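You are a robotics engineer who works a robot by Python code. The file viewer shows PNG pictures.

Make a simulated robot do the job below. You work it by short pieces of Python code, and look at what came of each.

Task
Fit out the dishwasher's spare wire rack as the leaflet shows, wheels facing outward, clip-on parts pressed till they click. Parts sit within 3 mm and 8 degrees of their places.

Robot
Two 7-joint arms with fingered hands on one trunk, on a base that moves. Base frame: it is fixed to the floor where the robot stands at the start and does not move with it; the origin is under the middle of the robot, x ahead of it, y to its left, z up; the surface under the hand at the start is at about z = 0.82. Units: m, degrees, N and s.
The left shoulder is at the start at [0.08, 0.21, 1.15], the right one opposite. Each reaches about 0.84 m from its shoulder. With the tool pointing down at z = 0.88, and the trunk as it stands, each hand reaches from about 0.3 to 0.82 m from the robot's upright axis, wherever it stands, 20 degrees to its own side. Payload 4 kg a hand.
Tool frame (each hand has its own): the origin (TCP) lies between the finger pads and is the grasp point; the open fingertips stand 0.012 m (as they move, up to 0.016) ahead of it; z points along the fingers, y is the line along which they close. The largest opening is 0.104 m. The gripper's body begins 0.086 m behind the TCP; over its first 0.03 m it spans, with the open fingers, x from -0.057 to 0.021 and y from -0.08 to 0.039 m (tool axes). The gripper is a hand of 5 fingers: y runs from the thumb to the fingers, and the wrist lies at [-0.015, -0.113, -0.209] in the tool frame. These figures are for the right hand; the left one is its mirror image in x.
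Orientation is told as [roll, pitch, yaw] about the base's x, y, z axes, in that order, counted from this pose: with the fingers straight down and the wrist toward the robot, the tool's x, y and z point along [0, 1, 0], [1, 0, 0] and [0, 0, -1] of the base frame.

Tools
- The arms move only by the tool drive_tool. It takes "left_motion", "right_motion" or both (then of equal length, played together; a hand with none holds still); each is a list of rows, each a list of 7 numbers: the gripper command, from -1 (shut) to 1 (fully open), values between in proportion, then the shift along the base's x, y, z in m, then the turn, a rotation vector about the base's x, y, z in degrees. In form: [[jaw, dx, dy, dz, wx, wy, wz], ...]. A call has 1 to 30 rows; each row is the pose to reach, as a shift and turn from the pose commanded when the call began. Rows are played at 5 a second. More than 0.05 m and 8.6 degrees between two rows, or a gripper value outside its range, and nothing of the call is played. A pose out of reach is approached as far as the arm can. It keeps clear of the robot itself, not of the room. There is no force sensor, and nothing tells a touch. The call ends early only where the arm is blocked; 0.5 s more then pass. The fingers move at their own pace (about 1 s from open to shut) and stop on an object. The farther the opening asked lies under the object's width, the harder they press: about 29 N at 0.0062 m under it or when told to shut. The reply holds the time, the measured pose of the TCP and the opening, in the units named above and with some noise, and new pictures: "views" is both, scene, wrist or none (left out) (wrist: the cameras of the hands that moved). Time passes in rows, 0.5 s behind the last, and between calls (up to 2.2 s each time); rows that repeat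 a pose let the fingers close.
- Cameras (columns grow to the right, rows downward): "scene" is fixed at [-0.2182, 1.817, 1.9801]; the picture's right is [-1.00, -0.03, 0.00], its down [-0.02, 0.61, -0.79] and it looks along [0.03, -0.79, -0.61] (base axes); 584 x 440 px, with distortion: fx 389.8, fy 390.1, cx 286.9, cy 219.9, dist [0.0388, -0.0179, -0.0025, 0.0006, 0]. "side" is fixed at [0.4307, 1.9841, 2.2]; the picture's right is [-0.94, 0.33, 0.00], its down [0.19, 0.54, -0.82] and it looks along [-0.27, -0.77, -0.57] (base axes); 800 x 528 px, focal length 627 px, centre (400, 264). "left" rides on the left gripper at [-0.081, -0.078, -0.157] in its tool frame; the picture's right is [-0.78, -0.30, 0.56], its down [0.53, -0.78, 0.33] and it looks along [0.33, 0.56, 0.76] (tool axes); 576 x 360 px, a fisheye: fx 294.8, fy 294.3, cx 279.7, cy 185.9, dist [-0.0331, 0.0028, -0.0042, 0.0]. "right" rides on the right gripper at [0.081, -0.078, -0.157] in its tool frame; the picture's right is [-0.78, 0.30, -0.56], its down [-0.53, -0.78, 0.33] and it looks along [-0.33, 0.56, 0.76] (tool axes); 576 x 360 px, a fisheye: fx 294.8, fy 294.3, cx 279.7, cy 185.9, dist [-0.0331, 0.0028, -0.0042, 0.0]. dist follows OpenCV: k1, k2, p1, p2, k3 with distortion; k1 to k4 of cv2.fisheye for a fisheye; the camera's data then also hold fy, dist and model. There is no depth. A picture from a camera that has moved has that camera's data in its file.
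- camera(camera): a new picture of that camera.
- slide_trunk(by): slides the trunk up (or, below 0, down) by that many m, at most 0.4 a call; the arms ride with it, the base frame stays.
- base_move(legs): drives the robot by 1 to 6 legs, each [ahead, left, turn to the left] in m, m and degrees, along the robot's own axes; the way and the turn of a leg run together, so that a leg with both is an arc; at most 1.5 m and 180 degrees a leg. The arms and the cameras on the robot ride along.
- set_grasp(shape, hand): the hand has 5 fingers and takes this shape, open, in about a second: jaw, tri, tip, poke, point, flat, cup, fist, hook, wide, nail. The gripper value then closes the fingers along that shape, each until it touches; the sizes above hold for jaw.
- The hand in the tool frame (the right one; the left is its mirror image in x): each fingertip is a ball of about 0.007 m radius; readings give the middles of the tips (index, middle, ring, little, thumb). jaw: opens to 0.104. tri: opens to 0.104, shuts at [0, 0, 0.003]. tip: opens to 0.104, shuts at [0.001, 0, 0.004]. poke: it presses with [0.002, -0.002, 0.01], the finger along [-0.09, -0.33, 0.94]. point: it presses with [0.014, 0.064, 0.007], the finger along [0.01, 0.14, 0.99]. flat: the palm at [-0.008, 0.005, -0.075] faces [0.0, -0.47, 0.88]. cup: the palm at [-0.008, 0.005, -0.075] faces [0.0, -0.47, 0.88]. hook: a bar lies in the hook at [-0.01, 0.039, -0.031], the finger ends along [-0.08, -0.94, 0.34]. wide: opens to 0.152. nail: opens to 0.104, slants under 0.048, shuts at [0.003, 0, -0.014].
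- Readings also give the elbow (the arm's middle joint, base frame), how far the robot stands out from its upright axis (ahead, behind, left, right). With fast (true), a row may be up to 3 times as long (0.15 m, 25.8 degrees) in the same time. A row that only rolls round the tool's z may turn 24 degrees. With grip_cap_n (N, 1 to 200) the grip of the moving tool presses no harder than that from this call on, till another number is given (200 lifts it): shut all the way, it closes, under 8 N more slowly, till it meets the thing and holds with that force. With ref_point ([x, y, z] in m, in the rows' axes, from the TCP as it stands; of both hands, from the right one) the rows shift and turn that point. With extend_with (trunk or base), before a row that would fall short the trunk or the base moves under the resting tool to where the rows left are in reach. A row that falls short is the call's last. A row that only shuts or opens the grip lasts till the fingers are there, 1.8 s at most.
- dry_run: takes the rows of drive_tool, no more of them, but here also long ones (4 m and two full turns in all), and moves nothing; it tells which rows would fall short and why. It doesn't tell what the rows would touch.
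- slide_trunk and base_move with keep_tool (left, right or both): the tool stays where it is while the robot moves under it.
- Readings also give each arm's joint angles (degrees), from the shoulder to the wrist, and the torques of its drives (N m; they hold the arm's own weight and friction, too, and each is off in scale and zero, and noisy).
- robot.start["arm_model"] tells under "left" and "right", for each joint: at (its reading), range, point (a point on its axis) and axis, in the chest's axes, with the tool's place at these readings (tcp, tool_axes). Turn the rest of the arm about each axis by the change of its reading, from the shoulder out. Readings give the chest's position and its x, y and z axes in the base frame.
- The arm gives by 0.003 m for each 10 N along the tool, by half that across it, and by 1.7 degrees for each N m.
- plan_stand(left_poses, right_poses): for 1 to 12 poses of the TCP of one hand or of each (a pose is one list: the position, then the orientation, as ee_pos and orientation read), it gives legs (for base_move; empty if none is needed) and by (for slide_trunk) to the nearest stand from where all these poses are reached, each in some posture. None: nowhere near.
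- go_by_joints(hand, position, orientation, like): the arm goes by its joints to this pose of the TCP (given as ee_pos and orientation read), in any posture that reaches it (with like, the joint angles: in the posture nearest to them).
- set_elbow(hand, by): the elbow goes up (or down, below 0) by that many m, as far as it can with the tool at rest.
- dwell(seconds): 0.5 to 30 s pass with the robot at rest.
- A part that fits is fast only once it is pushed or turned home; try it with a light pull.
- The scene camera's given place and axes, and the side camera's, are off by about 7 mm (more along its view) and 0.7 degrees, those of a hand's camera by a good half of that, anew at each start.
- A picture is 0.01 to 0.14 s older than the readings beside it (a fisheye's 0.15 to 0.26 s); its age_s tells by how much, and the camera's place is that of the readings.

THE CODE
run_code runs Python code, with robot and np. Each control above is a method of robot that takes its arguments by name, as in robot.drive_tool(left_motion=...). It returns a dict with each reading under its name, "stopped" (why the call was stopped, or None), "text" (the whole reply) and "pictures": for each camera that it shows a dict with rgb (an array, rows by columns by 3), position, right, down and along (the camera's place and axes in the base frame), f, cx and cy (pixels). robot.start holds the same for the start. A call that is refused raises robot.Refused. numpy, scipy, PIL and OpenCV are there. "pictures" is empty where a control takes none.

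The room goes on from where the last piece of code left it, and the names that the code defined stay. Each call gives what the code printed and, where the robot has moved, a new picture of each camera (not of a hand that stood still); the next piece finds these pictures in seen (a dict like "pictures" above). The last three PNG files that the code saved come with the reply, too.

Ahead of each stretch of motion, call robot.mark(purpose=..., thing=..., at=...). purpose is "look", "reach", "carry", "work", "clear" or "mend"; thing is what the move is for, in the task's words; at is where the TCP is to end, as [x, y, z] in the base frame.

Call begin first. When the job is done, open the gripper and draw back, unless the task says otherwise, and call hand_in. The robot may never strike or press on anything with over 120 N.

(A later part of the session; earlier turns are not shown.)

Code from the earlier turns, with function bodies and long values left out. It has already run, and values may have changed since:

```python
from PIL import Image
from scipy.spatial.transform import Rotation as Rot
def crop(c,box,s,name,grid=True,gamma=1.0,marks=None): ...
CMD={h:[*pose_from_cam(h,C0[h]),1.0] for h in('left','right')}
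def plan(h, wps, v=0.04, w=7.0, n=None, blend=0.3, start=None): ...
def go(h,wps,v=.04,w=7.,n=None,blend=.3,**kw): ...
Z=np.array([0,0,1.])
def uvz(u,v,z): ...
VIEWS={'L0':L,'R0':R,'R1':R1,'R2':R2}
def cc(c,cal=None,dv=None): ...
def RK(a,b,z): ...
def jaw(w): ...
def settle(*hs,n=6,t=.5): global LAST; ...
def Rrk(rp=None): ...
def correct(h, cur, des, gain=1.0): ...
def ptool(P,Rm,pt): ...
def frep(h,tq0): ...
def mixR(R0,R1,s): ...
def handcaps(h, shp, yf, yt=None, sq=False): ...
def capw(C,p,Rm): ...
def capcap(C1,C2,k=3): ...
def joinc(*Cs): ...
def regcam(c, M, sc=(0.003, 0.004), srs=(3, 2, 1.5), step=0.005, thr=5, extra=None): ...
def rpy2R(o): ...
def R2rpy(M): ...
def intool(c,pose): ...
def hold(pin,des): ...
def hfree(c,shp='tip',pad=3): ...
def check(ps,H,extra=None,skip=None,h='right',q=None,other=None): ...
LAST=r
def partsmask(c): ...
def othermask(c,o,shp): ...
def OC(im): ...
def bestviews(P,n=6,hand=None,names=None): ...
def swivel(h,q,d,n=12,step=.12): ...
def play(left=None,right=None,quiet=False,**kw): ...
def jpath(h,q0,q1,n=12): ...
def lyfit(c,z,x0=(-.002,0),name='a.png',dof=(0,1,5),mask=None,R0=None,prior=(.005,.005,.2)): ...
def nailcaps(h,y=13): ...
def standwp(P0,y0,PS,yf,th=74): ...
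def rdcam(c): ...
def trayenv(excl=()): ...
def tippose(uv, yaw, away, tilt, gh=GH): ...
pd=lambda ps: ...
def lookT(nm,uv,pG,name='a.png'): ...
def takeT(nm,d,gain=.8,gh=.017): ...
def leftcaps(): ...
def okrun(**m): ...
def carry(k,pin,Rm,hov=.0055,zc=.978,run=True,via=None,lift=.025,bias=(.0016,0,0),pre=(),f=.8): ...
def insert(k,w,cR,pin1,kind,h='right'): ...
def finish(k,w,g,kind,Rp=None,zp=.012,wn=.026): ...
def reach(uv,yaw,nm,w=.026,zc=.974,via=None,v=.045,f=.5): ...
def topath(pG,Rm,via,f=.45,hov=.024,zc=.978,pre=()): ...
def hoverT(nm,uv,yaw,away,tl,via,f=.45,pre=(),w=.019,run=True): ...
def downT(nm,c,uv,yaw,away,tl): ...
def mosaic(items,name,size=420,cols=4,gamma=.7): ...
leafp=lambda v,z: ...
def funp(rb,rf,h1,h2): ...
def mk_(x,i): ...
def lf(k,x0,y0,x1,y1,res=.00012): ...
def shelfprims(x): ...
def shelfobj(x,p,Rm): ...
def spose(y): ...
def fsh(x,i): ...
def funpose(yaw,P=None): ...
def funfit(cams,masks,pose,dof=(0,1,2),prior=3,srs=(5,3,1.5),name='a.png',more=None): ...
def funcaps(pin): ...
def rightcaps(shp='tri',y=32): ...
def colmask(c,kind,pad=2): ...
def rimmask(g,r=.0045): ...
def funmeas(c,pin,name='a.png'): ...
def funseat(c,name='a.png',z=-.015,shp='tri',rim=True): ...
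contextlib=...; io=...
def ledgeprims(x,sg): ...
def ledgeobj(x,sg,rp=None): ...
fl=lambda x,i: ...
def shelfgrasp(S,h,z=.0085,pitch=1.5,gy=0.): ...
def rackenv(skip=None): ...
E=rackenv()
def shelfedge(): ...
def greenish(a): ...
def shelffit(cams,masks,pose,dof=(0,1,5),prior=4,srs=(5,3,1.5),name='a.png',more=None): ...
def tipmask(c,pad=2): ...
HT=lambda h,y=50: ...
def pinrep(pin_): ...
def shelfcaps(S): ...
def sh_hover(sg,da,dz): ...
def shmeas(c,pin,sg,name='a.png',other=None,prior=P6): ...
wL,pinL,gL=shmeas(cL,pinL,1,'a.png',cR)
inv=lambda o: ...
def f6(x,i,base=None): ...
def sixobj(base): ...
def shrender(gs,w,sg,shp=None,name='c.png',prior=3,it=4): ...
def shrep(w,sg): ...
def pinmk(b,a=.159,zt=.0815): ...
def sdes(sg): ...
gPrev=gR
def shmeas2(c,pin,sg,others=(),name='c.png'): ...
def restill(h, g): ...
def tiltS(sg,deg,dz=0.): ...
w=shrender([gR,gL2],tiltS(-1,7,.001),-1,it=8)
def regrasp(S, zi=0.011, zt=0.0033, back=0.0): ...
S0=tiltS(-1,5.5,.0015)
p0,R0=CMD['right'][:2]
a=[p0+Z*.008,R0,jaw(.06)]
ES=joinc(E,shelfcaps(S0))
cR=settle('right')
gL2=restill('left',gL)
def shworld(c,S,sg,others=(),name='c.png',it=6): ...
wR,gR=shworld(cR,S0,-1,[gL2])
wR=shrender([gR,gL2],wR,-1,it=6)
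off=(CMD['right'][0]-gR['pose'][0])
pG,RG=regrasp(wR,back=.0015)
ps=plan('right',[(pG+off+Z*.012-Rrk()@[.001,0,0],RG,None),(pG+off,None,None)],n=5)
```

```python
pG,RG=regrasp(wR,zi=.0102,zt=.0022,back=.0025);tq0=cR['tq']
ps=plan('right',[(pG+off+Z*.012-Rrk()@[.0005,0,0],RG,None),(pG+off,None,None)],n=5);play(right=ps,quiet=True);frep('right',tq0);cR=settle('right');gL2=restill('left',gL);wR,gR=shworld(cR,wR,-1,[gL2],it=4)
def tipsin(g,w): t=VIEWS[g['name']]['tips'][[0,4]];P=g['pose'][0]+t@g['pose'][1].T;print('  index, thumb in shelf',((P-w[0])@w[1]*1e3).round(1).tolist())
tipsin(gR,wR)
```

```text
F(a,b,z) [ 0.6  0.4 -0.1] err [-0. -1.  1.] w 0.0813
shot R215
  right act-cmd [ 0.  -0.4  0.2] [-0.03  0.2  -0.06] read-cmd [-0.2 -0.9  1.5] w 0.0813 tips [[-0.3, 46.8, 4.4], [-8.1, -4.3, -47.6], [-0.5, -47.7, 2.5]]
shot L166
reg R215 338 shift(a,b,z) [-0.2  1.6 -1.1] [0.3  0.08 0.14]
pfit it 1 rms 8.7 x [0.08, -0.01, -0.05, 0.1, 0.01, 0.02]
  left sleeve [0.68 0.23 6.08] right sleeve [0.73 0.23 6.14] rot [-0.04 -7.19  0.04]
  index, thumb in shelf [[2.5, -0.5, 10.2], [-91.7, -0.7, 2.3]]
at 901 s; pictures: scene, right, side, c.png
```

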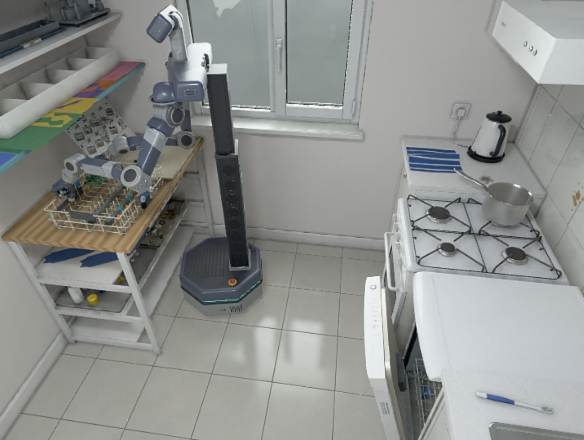

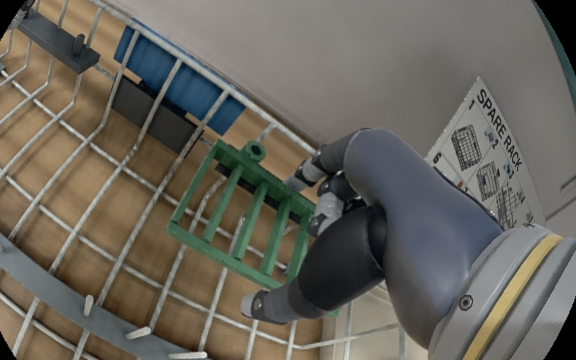

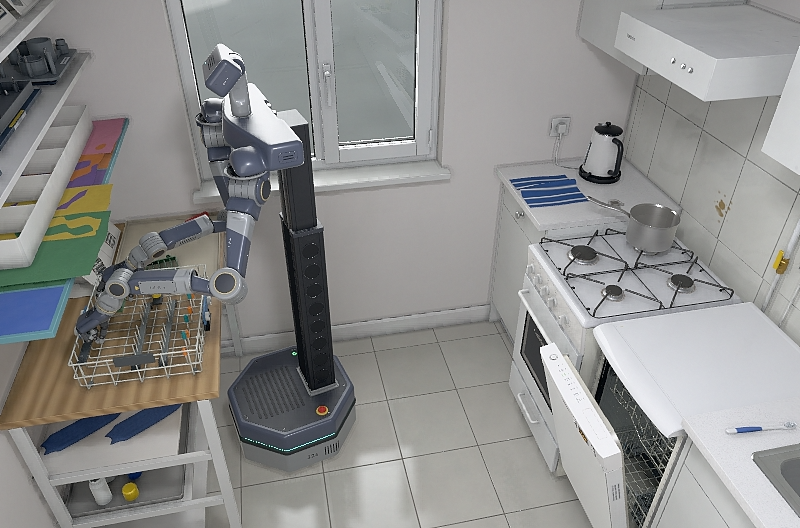

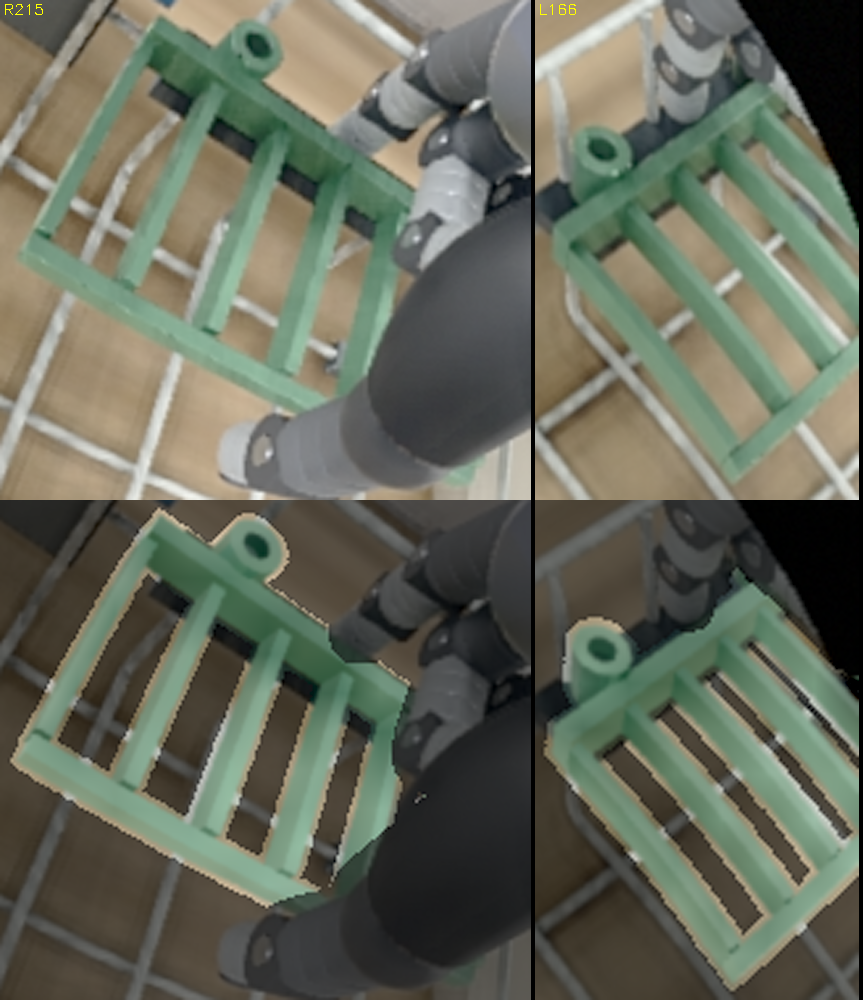

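```python
p0,R0=CMD['right'][:2];p1=p0+wR[1]@[.0018,0,0]
play(right=[[p1,R0,-1],[p1,R0,-1],[p1,R0,-1]],quiet=True,grip_cap_n=10);frep('right',tq0);cR=settle('right');gL2=restill('left',gL);wR,gR=shworld(cR,wR,-1,[gL2],it=4);tipsin(gR,wR)
if LAST['right_grip_width']>.064:
    robot.mark(purpose='work',thing='green shelf',at=hold(intool(gR,wR),sdes(-1))[0].tolist())
    pa,Ra=correct('right',wR,sh_hover(-1,0,.0055));pb,Rb=correct('right',wR,sh_hover(-1,0,.0012));pin=intool(gR,wR)
    go('right',[(pa,Ra,None),(pb,Rb,None)],n=6,quiet=True);frep('right',tq0);cR=settle('right');gL2=restill('left',gL);wR,pinR,gR=shmeas2(cR,pin,-1,[gL2]);tipsin(gR,wR)
```

```text
F(a,b,z) [ 1.3  0.4 -0.7] err [ 0.7 -0.9  0.2] w 0.0706
shot R216
  right act-cmd [-0.1 -1.1  0.2] [ 0.04  0.28 -0.06] read-cmd [ 0.1 -1.  -0.1] w 0.066 tips [[0.1, 40.6, 4.3], [-9.6, -3.5, -52.1], [-0.2, -40.4, 3.4]]
shot L167
reg R216 354 shift(a,b,z) [-0.2  1.3 -0.8] [0.21 0.04 0.12]
pfit it 1 rms 9.0 x [0.07, -0.02, 0.02, -0.1, 0.03, 0.02]
  left sleeve [0.73 0.21 6.01] right sleeve [0.8  0.21 6.22] rot [-0.14 -7.16  0.06]
  index, thumb in shelf [[-1.9, -1.0, 9.9], [-82.5, -1.2, 2.4]]
  F(a,b,z) [-0.4 -0.5 -0. ] err [-0.4 -0.3  0.4] w 0.0662
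shot R217
  right act-cmd [0.5 0.4 0.9] [-0.27 -0.23  0.01] read-cmd [-0.5 -0.2  0.4] w 0.0662 tips [[0.1, 40.6, 4.3], [-9.4, -2.4, -59.1], [-0.2, -40.4, 3.4]]
shot L168
reg R217 352 shift(a,b,z) [-0.2 -0.3 -0.8] [0.14 0.12 0.07]
pfit it 2 rms 9.0 x [0.5, -0.09, -0.2, -0.54, -0.3, 0.19]
  left sleeve [ 0.83 -0.07  1.62] right sleeve [ 1.15 -0.06  2.83] rot [-0.87 -0.77  0.23]
front/back mid in tool [  0.8 -35.5   6.7] [ 1.  35.  13.7] roll 0.7 yaw 0.2
  index, thumb in shelf [[-2.4, -1.0, 9.9], [-83.0, -1.0, 2.8]]
at 904 s; pictures: scene, right, side, c.png
```

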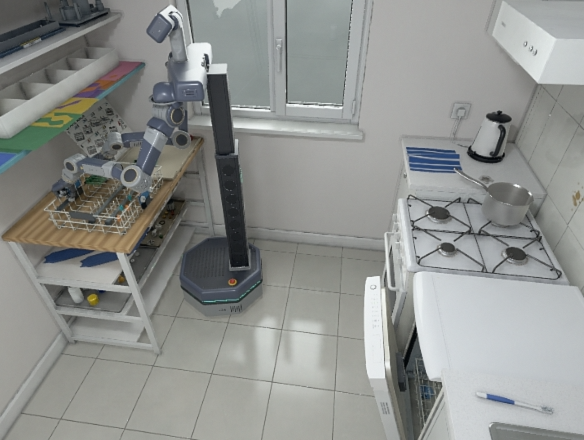

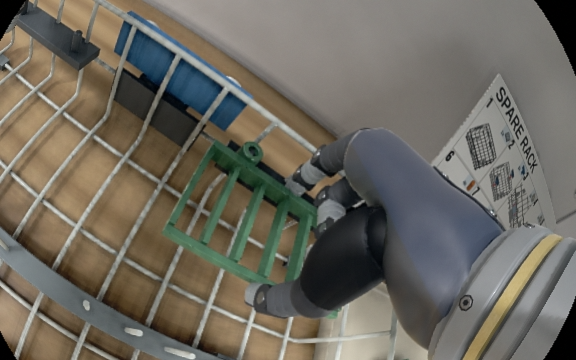

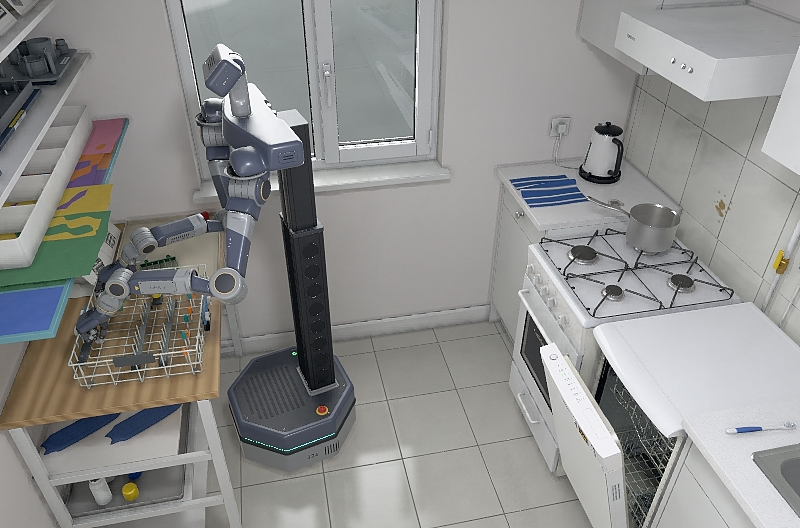

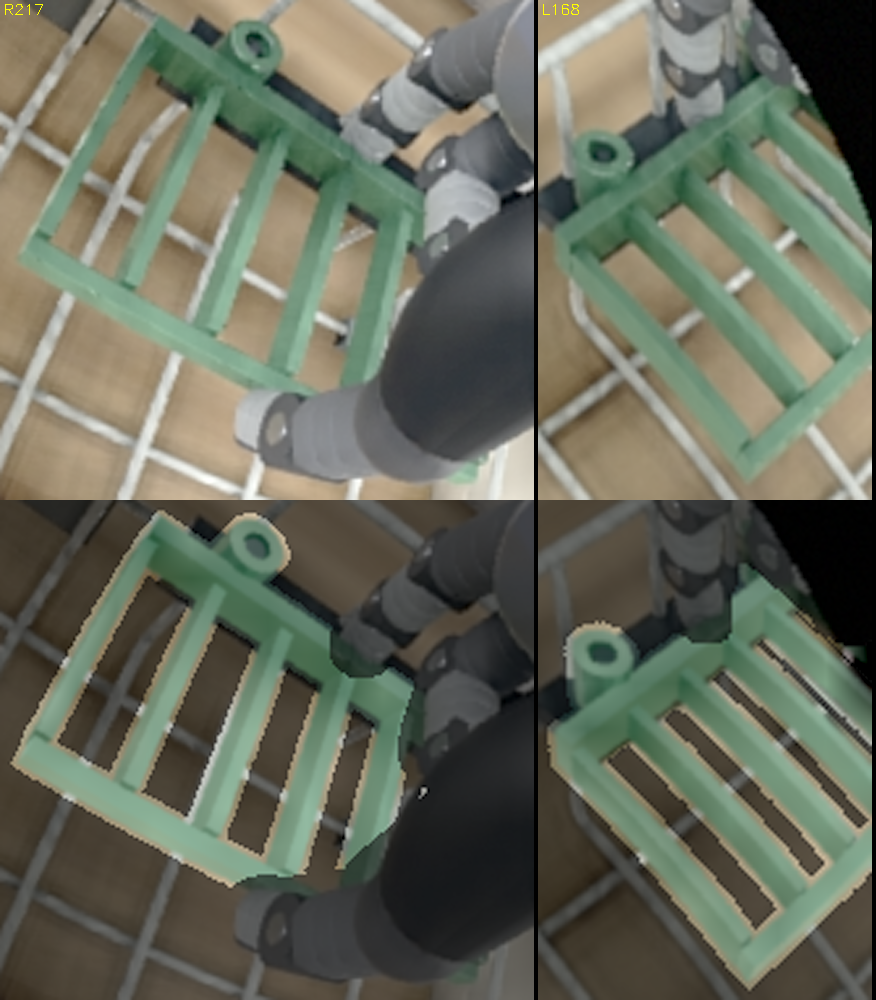

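```python
D=sdes(-1);des=(D[0]+Rrk()@[.0003,0,-.0058],D[1]@Rot.from_euler('y',1.,degrees=True).as_matrix());pb,Rb=correct('right',wR,des);tq0=cR['tq']
go('right',[(pb,Rb,None)],n=5,quiet=True,grip_cap_n=17);frep('right',tq0);cR=settle('right');gL2=restill('left',gL);wR,gR=shworld(cR,sh_hover(-1,0,.0007),-1,[gL2]);tipsin(gR,wR)
```

```text
F(a,b,z) [ 0.5 -0.8  8. ] err [0.  0.2 6. ] w 0.0646
shot R218
  right act-cmd [0.6 1.5 4.3] [-0.09 -0.49  0.11] read-cmd [0.  0.2 6. ] w 0.0646 tips [[-0.8, 38.7, 4.0], [-9.4, -2.4, -59.1], [-0.2, -40.4, 3.4]]
shot L169
reg R218 360 shift(a,b,z) [ 0.1 -0.4  0. ] [0.16 0.03 0.04]
pfit it 4 rms 9.2 x [1.19, 0.16, -1.38, -0.5, -1.03, -0.49]
  left sleeve [ 1.65 -0.24 -0.3 ] right sleeve [ 0.97 -0.24  0.39] rot [-0.5  -1.03 -0.49]
  index, thumb in shelf [[-4.7, -0.8, 8.8], [-83.7, -0.5, 3.9]]
at 906 s; pictures: scene, side, c.png
```

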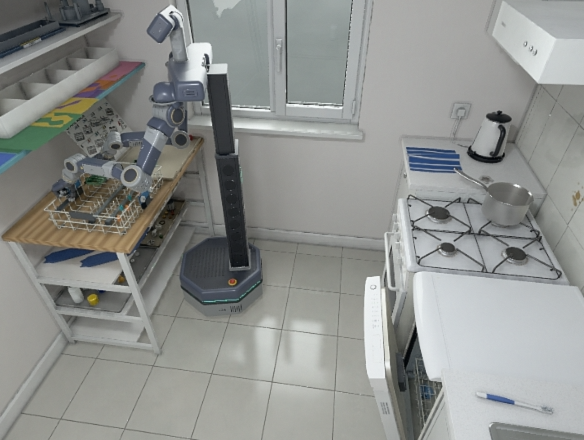

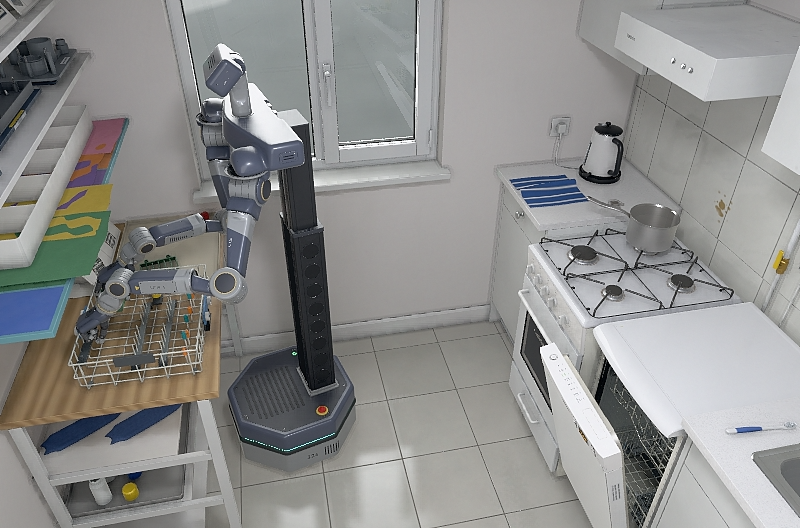

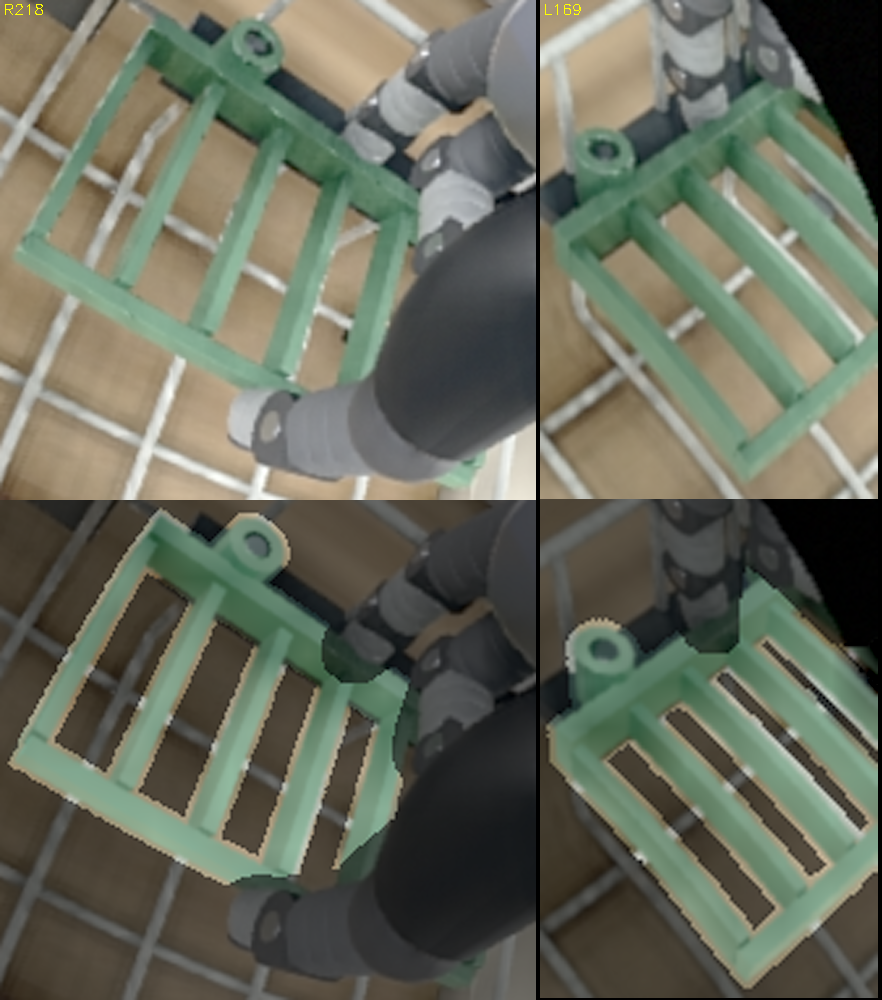

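```python
wR=shrender([gR,gL2],wR,-1,it=6);shrep(wR,-1)
Image.fromarray(np.hstack([crop(VIEWS[k],[465,20,535,100],8,'a.png',gamma=.8) for k in['L163','L168','L169']])).save('a.png')
```

```text
pfit it 0 rms 9.3 x [0.0, -0.01, -0.01, 0.01, 0.02, -0.0]
  left sleeve [ 1.65 -0.25 -0.33] right sleeve [ 0.97 -0.24  0.35] rot [-0.49 -1.01 -0.49]
at 906 s; pictures: c.png, a.png
```

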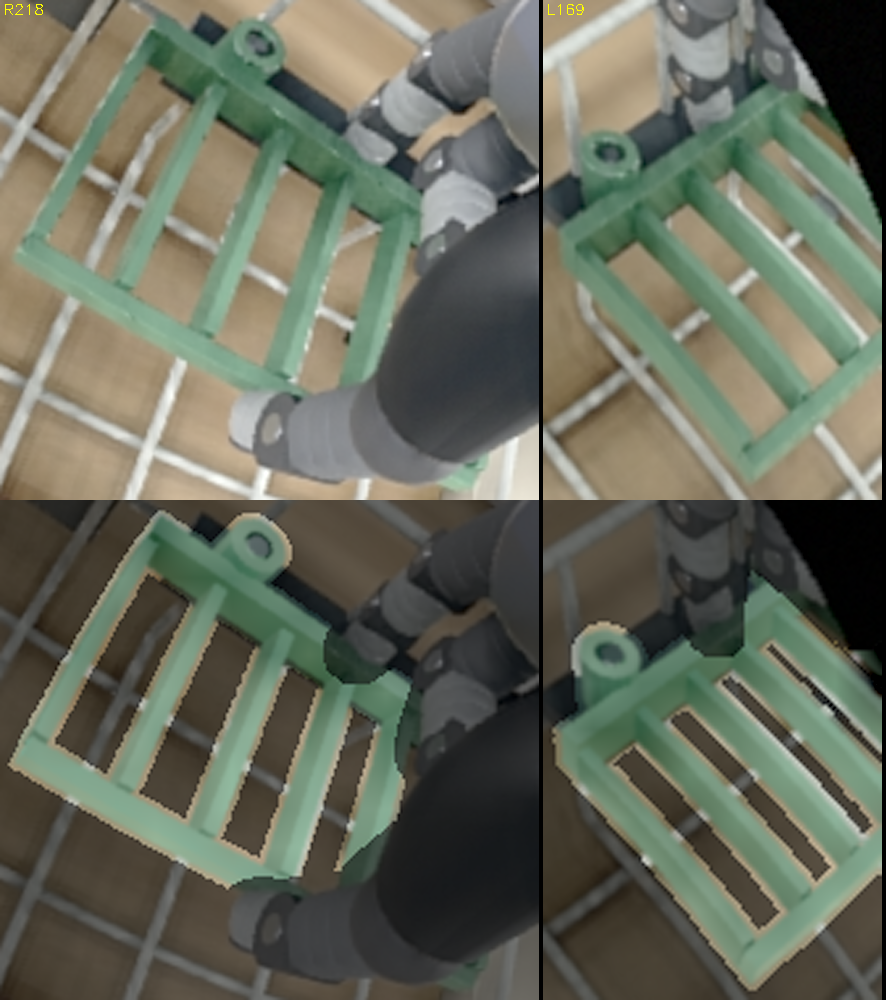

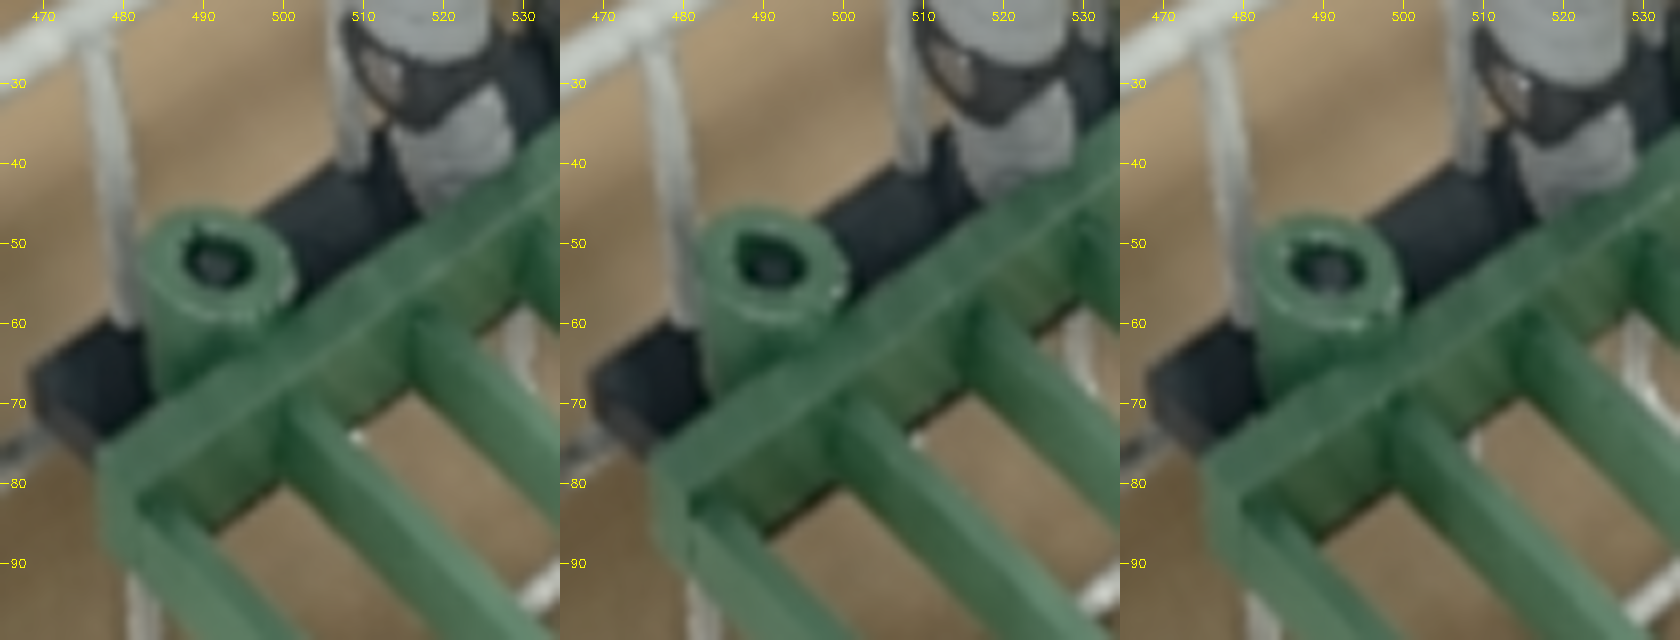

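```python
go('right',[(CMD['right'][0]-Z*.003,None,None)],n=2,quiet=True);frep('right',tq0);cR=settle('right');gL2=restill('left',gL);wR,gR=shworld(cR,wR,-1,[gL2]);tipsin(gR,wR)
Image.fromarray(np.hstack([crop(VIEWS[k],[465,20,535,100],8,'a.png',gamma=.8) for k in['L168','L169',gL2['name']]])).save('a.png')
```

```text
F(a,b,z) [-2.3 -2.  14.5] err [-0.5 -0.4  6.9] w 0.0642
shot R219
  right act-cmd [1.8 0.7 7.6] [-0.17 -0.62  0.13] read-cmd [-0.6 -0.3  6.9] w 0.0641 tips [[-0.8, 38.7, 4.0], [-9.4, -2.4, -59.1], [-0.2, -40.4, 3.4]]
shot L170
reg R219 358 shift(a,b,z) [-1.1  0.5 -0.9] [ 0.26 -0.01  0.03]
pfit it 2 rms 9.0 x [0.47, -0.17, -0.7, -0.06, -0.19, 0.01]
  left sleeve [ 2.14 -0.43 -0.92] right sleeve [ 1.47 -0.42 -0.16] rot [-0.55 -1.21 -0.47]
  index, thumb in shelf [[-5.1, -0.4, 8.9], [-84.1, -0.1, 4.1]]
at 907 s; pictures: scene, side, c.png, a.png
```

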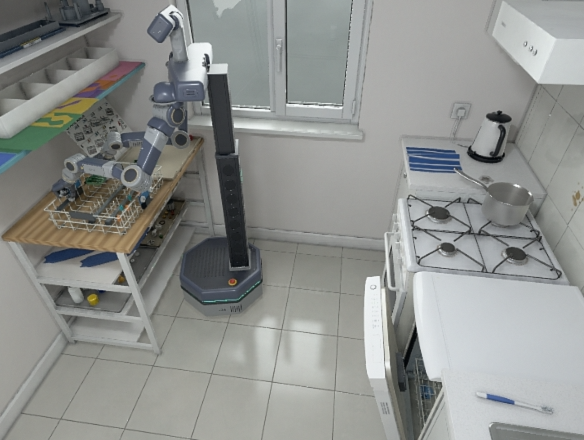

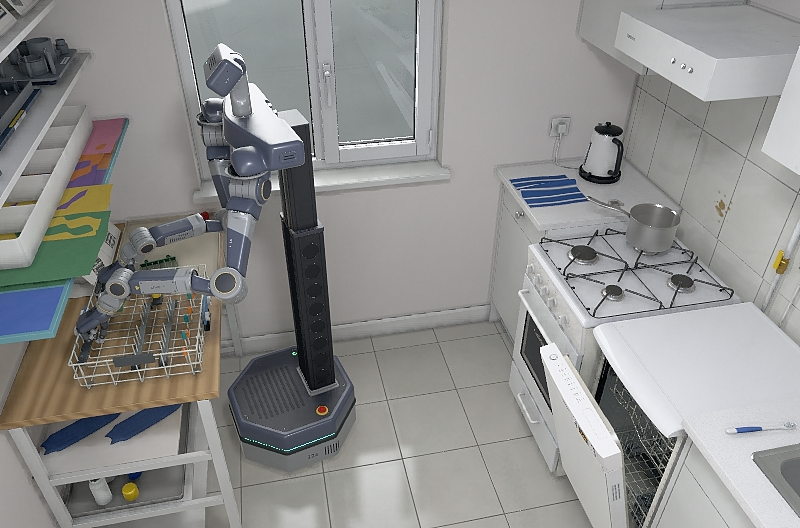

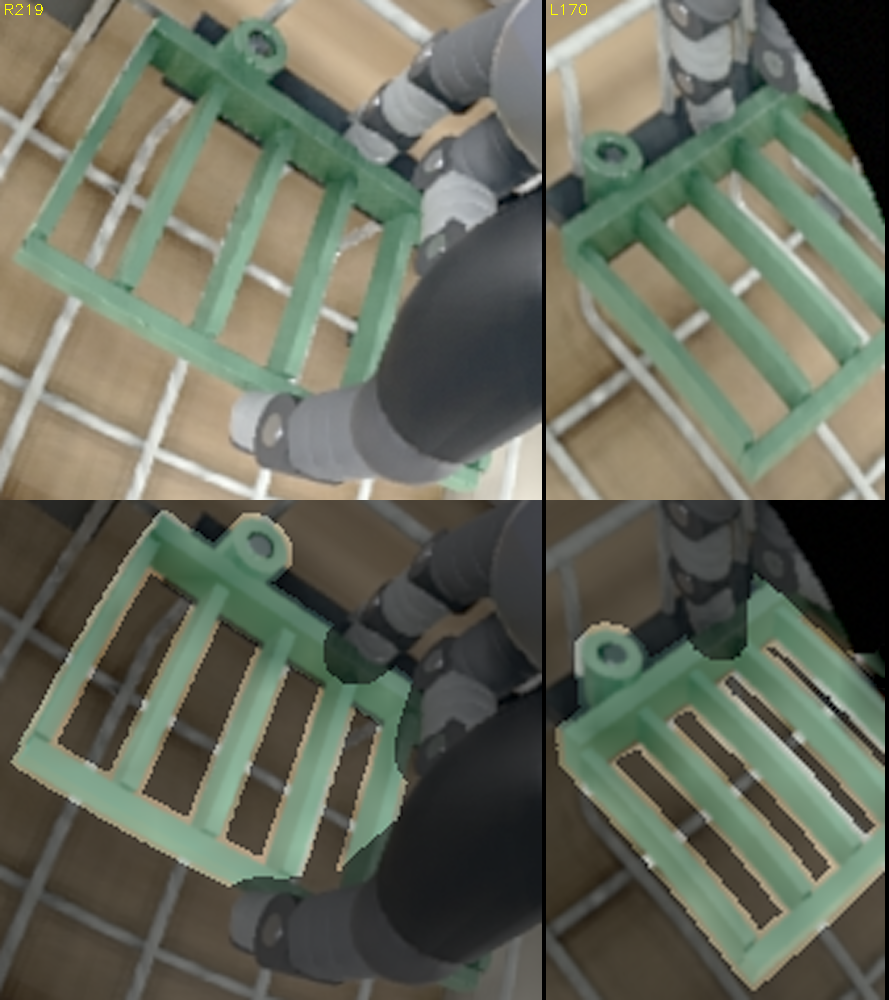

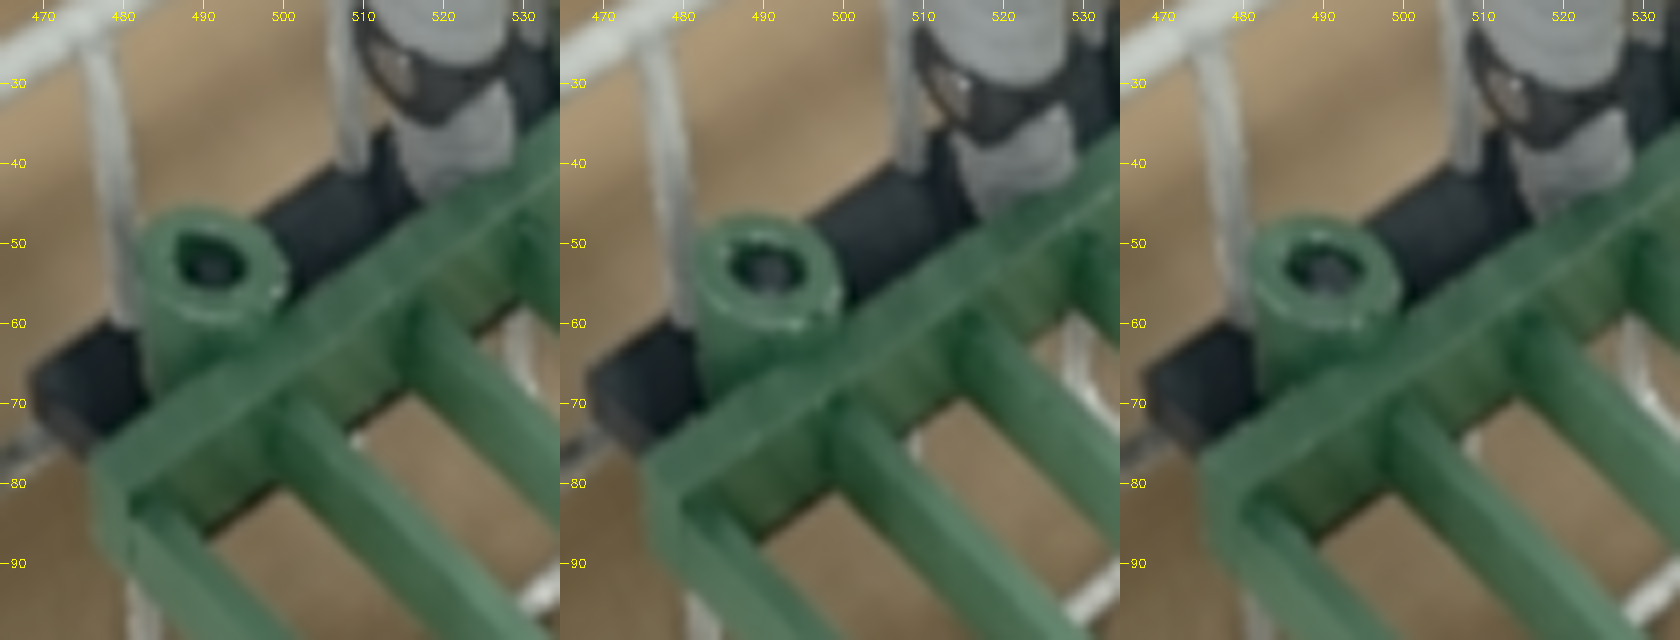

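```python
p0,R0=CMD['right'][:2];p1=p0+Z*.0065+Rrk()@[-.0003,0,0]
robot.mark(purpose='clear',thing='green shelf',at=(p1+Z*.028).tolist())
ps=plan('right',[(p1,None,None)],n=2)+[[p1,R0,jaw(.077)]];play(right=ps,quiet=True);print(LAST['right_grip_width'])
ps=plan('right',[(p1+Z*.016,None,None),(p1+Z*.028-Rrk()@[.004,0,0],None,None)],n=5);play(right=ps,quiet=True);cR=settle('right');gL2=restill('left',gL);wR,gR=shworld(cR,sdes(-1),-1,[gL2]);tipsin(gR,wR)
Image.fromarray(np.hstack([crop(VIEWS[k],[465,20,535,100],8,'a.png',gamma=.8) for k in['L168','L170',gL2['name']]])).save('a.png')
```

```text
0.0752
shot R220
  right act-cmd [-0.1  0.3  0.1] [-0.18  0.07 -0.03] read-cmd [-0.9  0.5  0.2] w 0.0743 tips [[-0.1, 44.9, 4.0], [-8.7, -4.5, -47.6], [0.2, -46.0, 3.5]]
shot L171
reg R220 393 shift(a,b,z) [-0.   0.4 -1.8] [0.18 0.03 0.03]
pfit it 3 rms 10.8 x [0.38, 0.44, 0.01, -0.24, -0.59, -0.63]
  left sleeve [ 0.89 -0.04  0.26] right sleeve [ 0.   -0.03  0.59] rot [-0.24 -0.59 -0.63]
  index, thumb in shelf [[-2.4, -1.0, 34.0], [-93.1, -1.1, 28.4]]
at 911 s; pictures: scene, right, side, c.png, a.png
```

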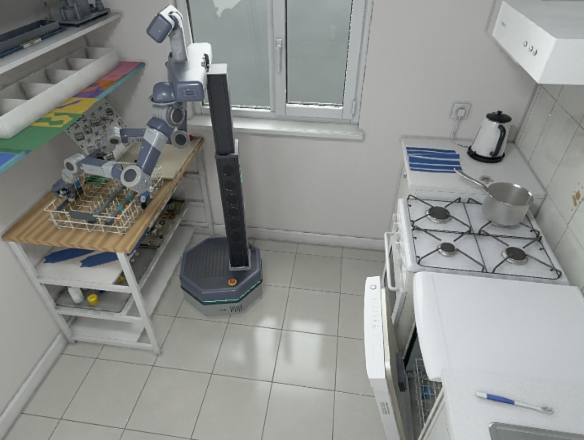

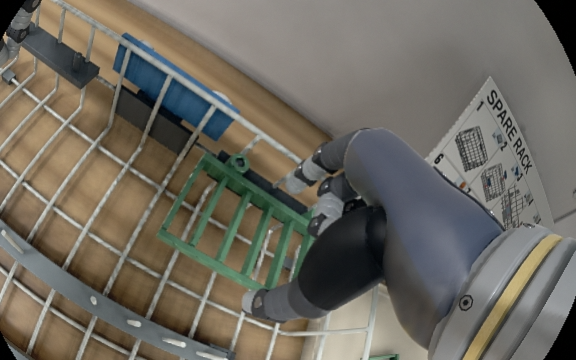

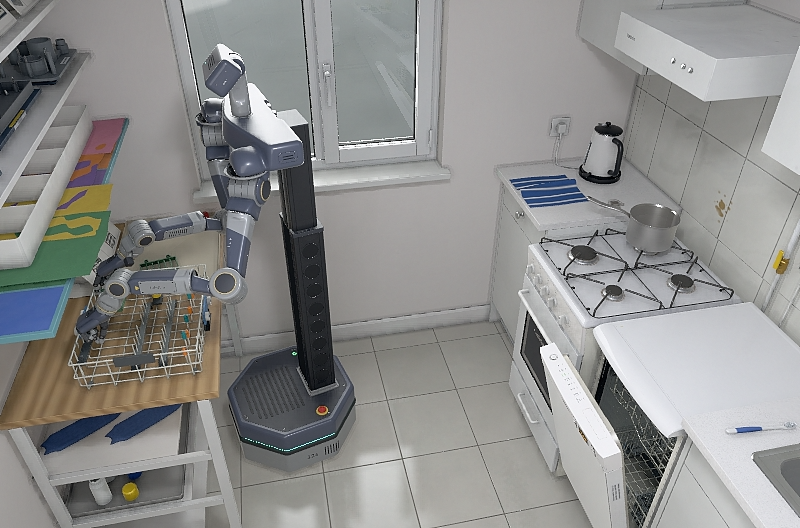

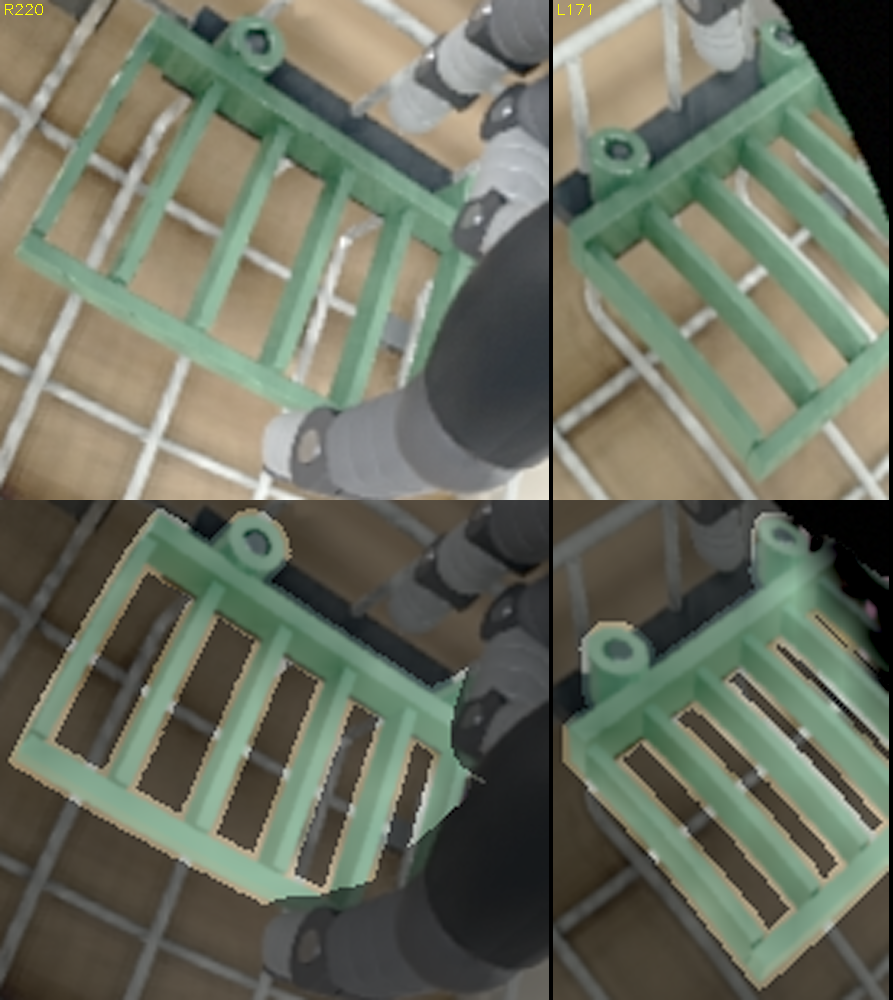

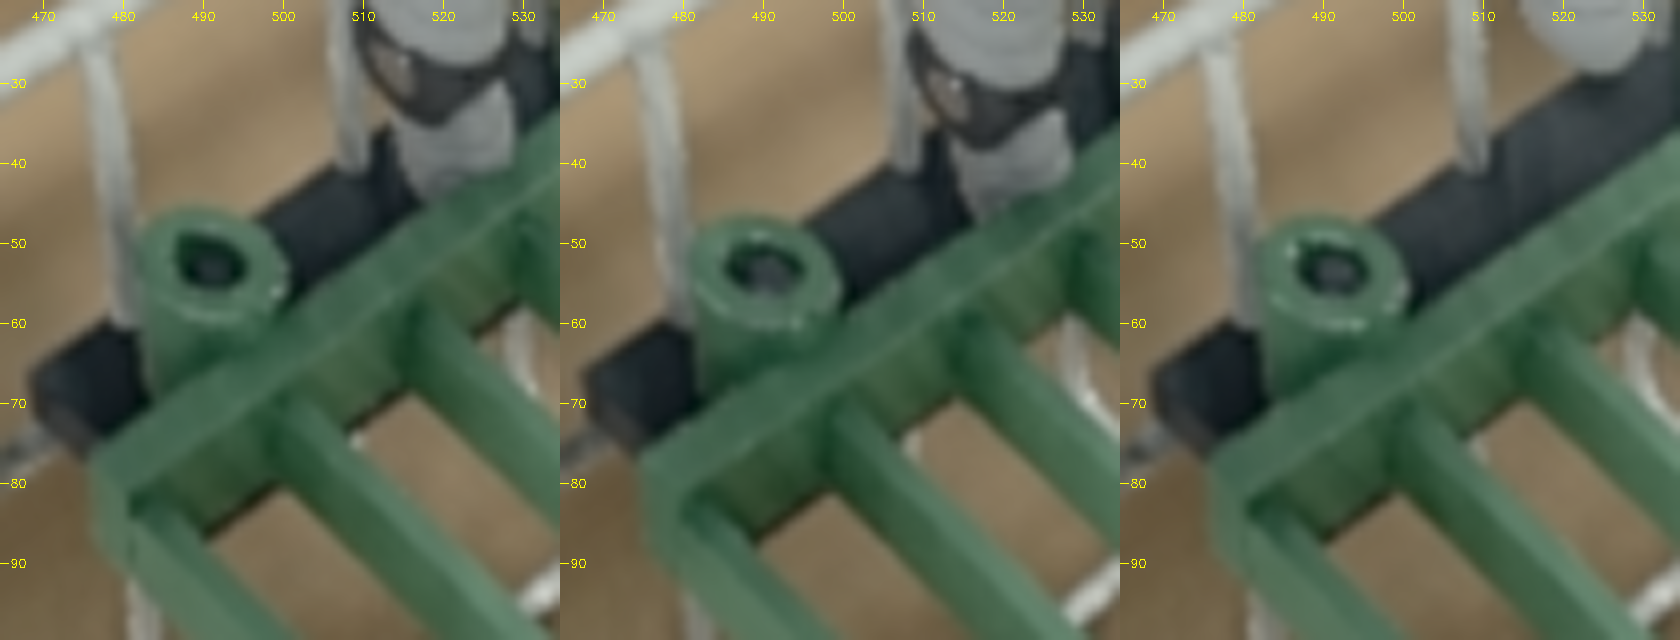

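```python
SHELF_R=wR;PHn=uvz(.525,-.34,.838);print(bestviews(PHn,14))
mosaic([(cc(k),PHn,.075,None) for k in ['R155','R157','R84','R196','R198','L138']+[k for _,k,_ in bestviews(PHn,3)]],'a.png',size=600,cols=3)
PPl=RK(0,.218,.09);print(bestviews(PPl,24))
mosaic([(cc(k),PPl,.08,None) for k in ['R91','L92','R152','R154','R177','R179','R185','R187','L136']],'b.png',size=600,cols=3)
```

```text
[(0.243, 'R84', [298.0, 341.0]), (0.289, 'R155', [274.0, 321.0]), (0.291, 'R156', [279.0, 316.0]), (0.308, 'R157', [265.0, 318.0]), (0.308, 'R158', [265.0, 318.0]), (0.308, 'R159', [266.0, 318.0]), (0.308, 'R160', [265.0, 318.0]), (0.418, 'R81', [387.0, 345.0]), (0.455, 'R0', [232.0, 302.0]), (0.545, 'L52', [393.0, 212.0]), (0.562, 'L12', [334.0, 344.0]), (0.562, 'L13', [334.0, 344.0]), (0.593, 'L51', [398.0, 219.0]), (0.61, 'L11', [344.0, 341.0])]
[(0.265, 'L92', [470.0, 129.0]), (0.294, 'L104', [275.0, 150.0]), (0.294, 'L106', [275.0, 148.0]), (0.294, 'L107', [275.0, 149.0]), (0.295, 'L109', [276.0, 149.0]), (0.295, 'L110', [276.0, 149.0]), (0.295, 'L111', [276.0, 149.0]), (0.295, 'L121', [276.0, 149.0]), (0.295, 'L122', [276.0, 149.0]), (0.295, 'L123', [276.0, 149.0]), (0.295, 'L124', [276.0, 150.0]), (0.295, 'L125', [276.0, 150.0]), (0.295, 'L93', [274.0, 149.0]), (0.295, 'L95', [277.0, 149.0]), (0.296, 'L103', [273.0, 149.0]), (0.296, 'L108', [275.0, 149.0]), (0.296, 'L112', [275.0, 151.0]), (0.296, 'L113', [276.0, 150.0]), (0.296, 'L114', [276.0, 150.0]), (0.296, 'L115', [275.0, 150.0]), (0.296, 'L116', [275.0, 150.0]), (0.296, 'L117', [275.0, 150.0]), (0.296, 'L118', [275.0, 150.0]), (0.296, 'L94', [275.0, 150.0])]
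at 911 s; pictures: a.png, b.png
```

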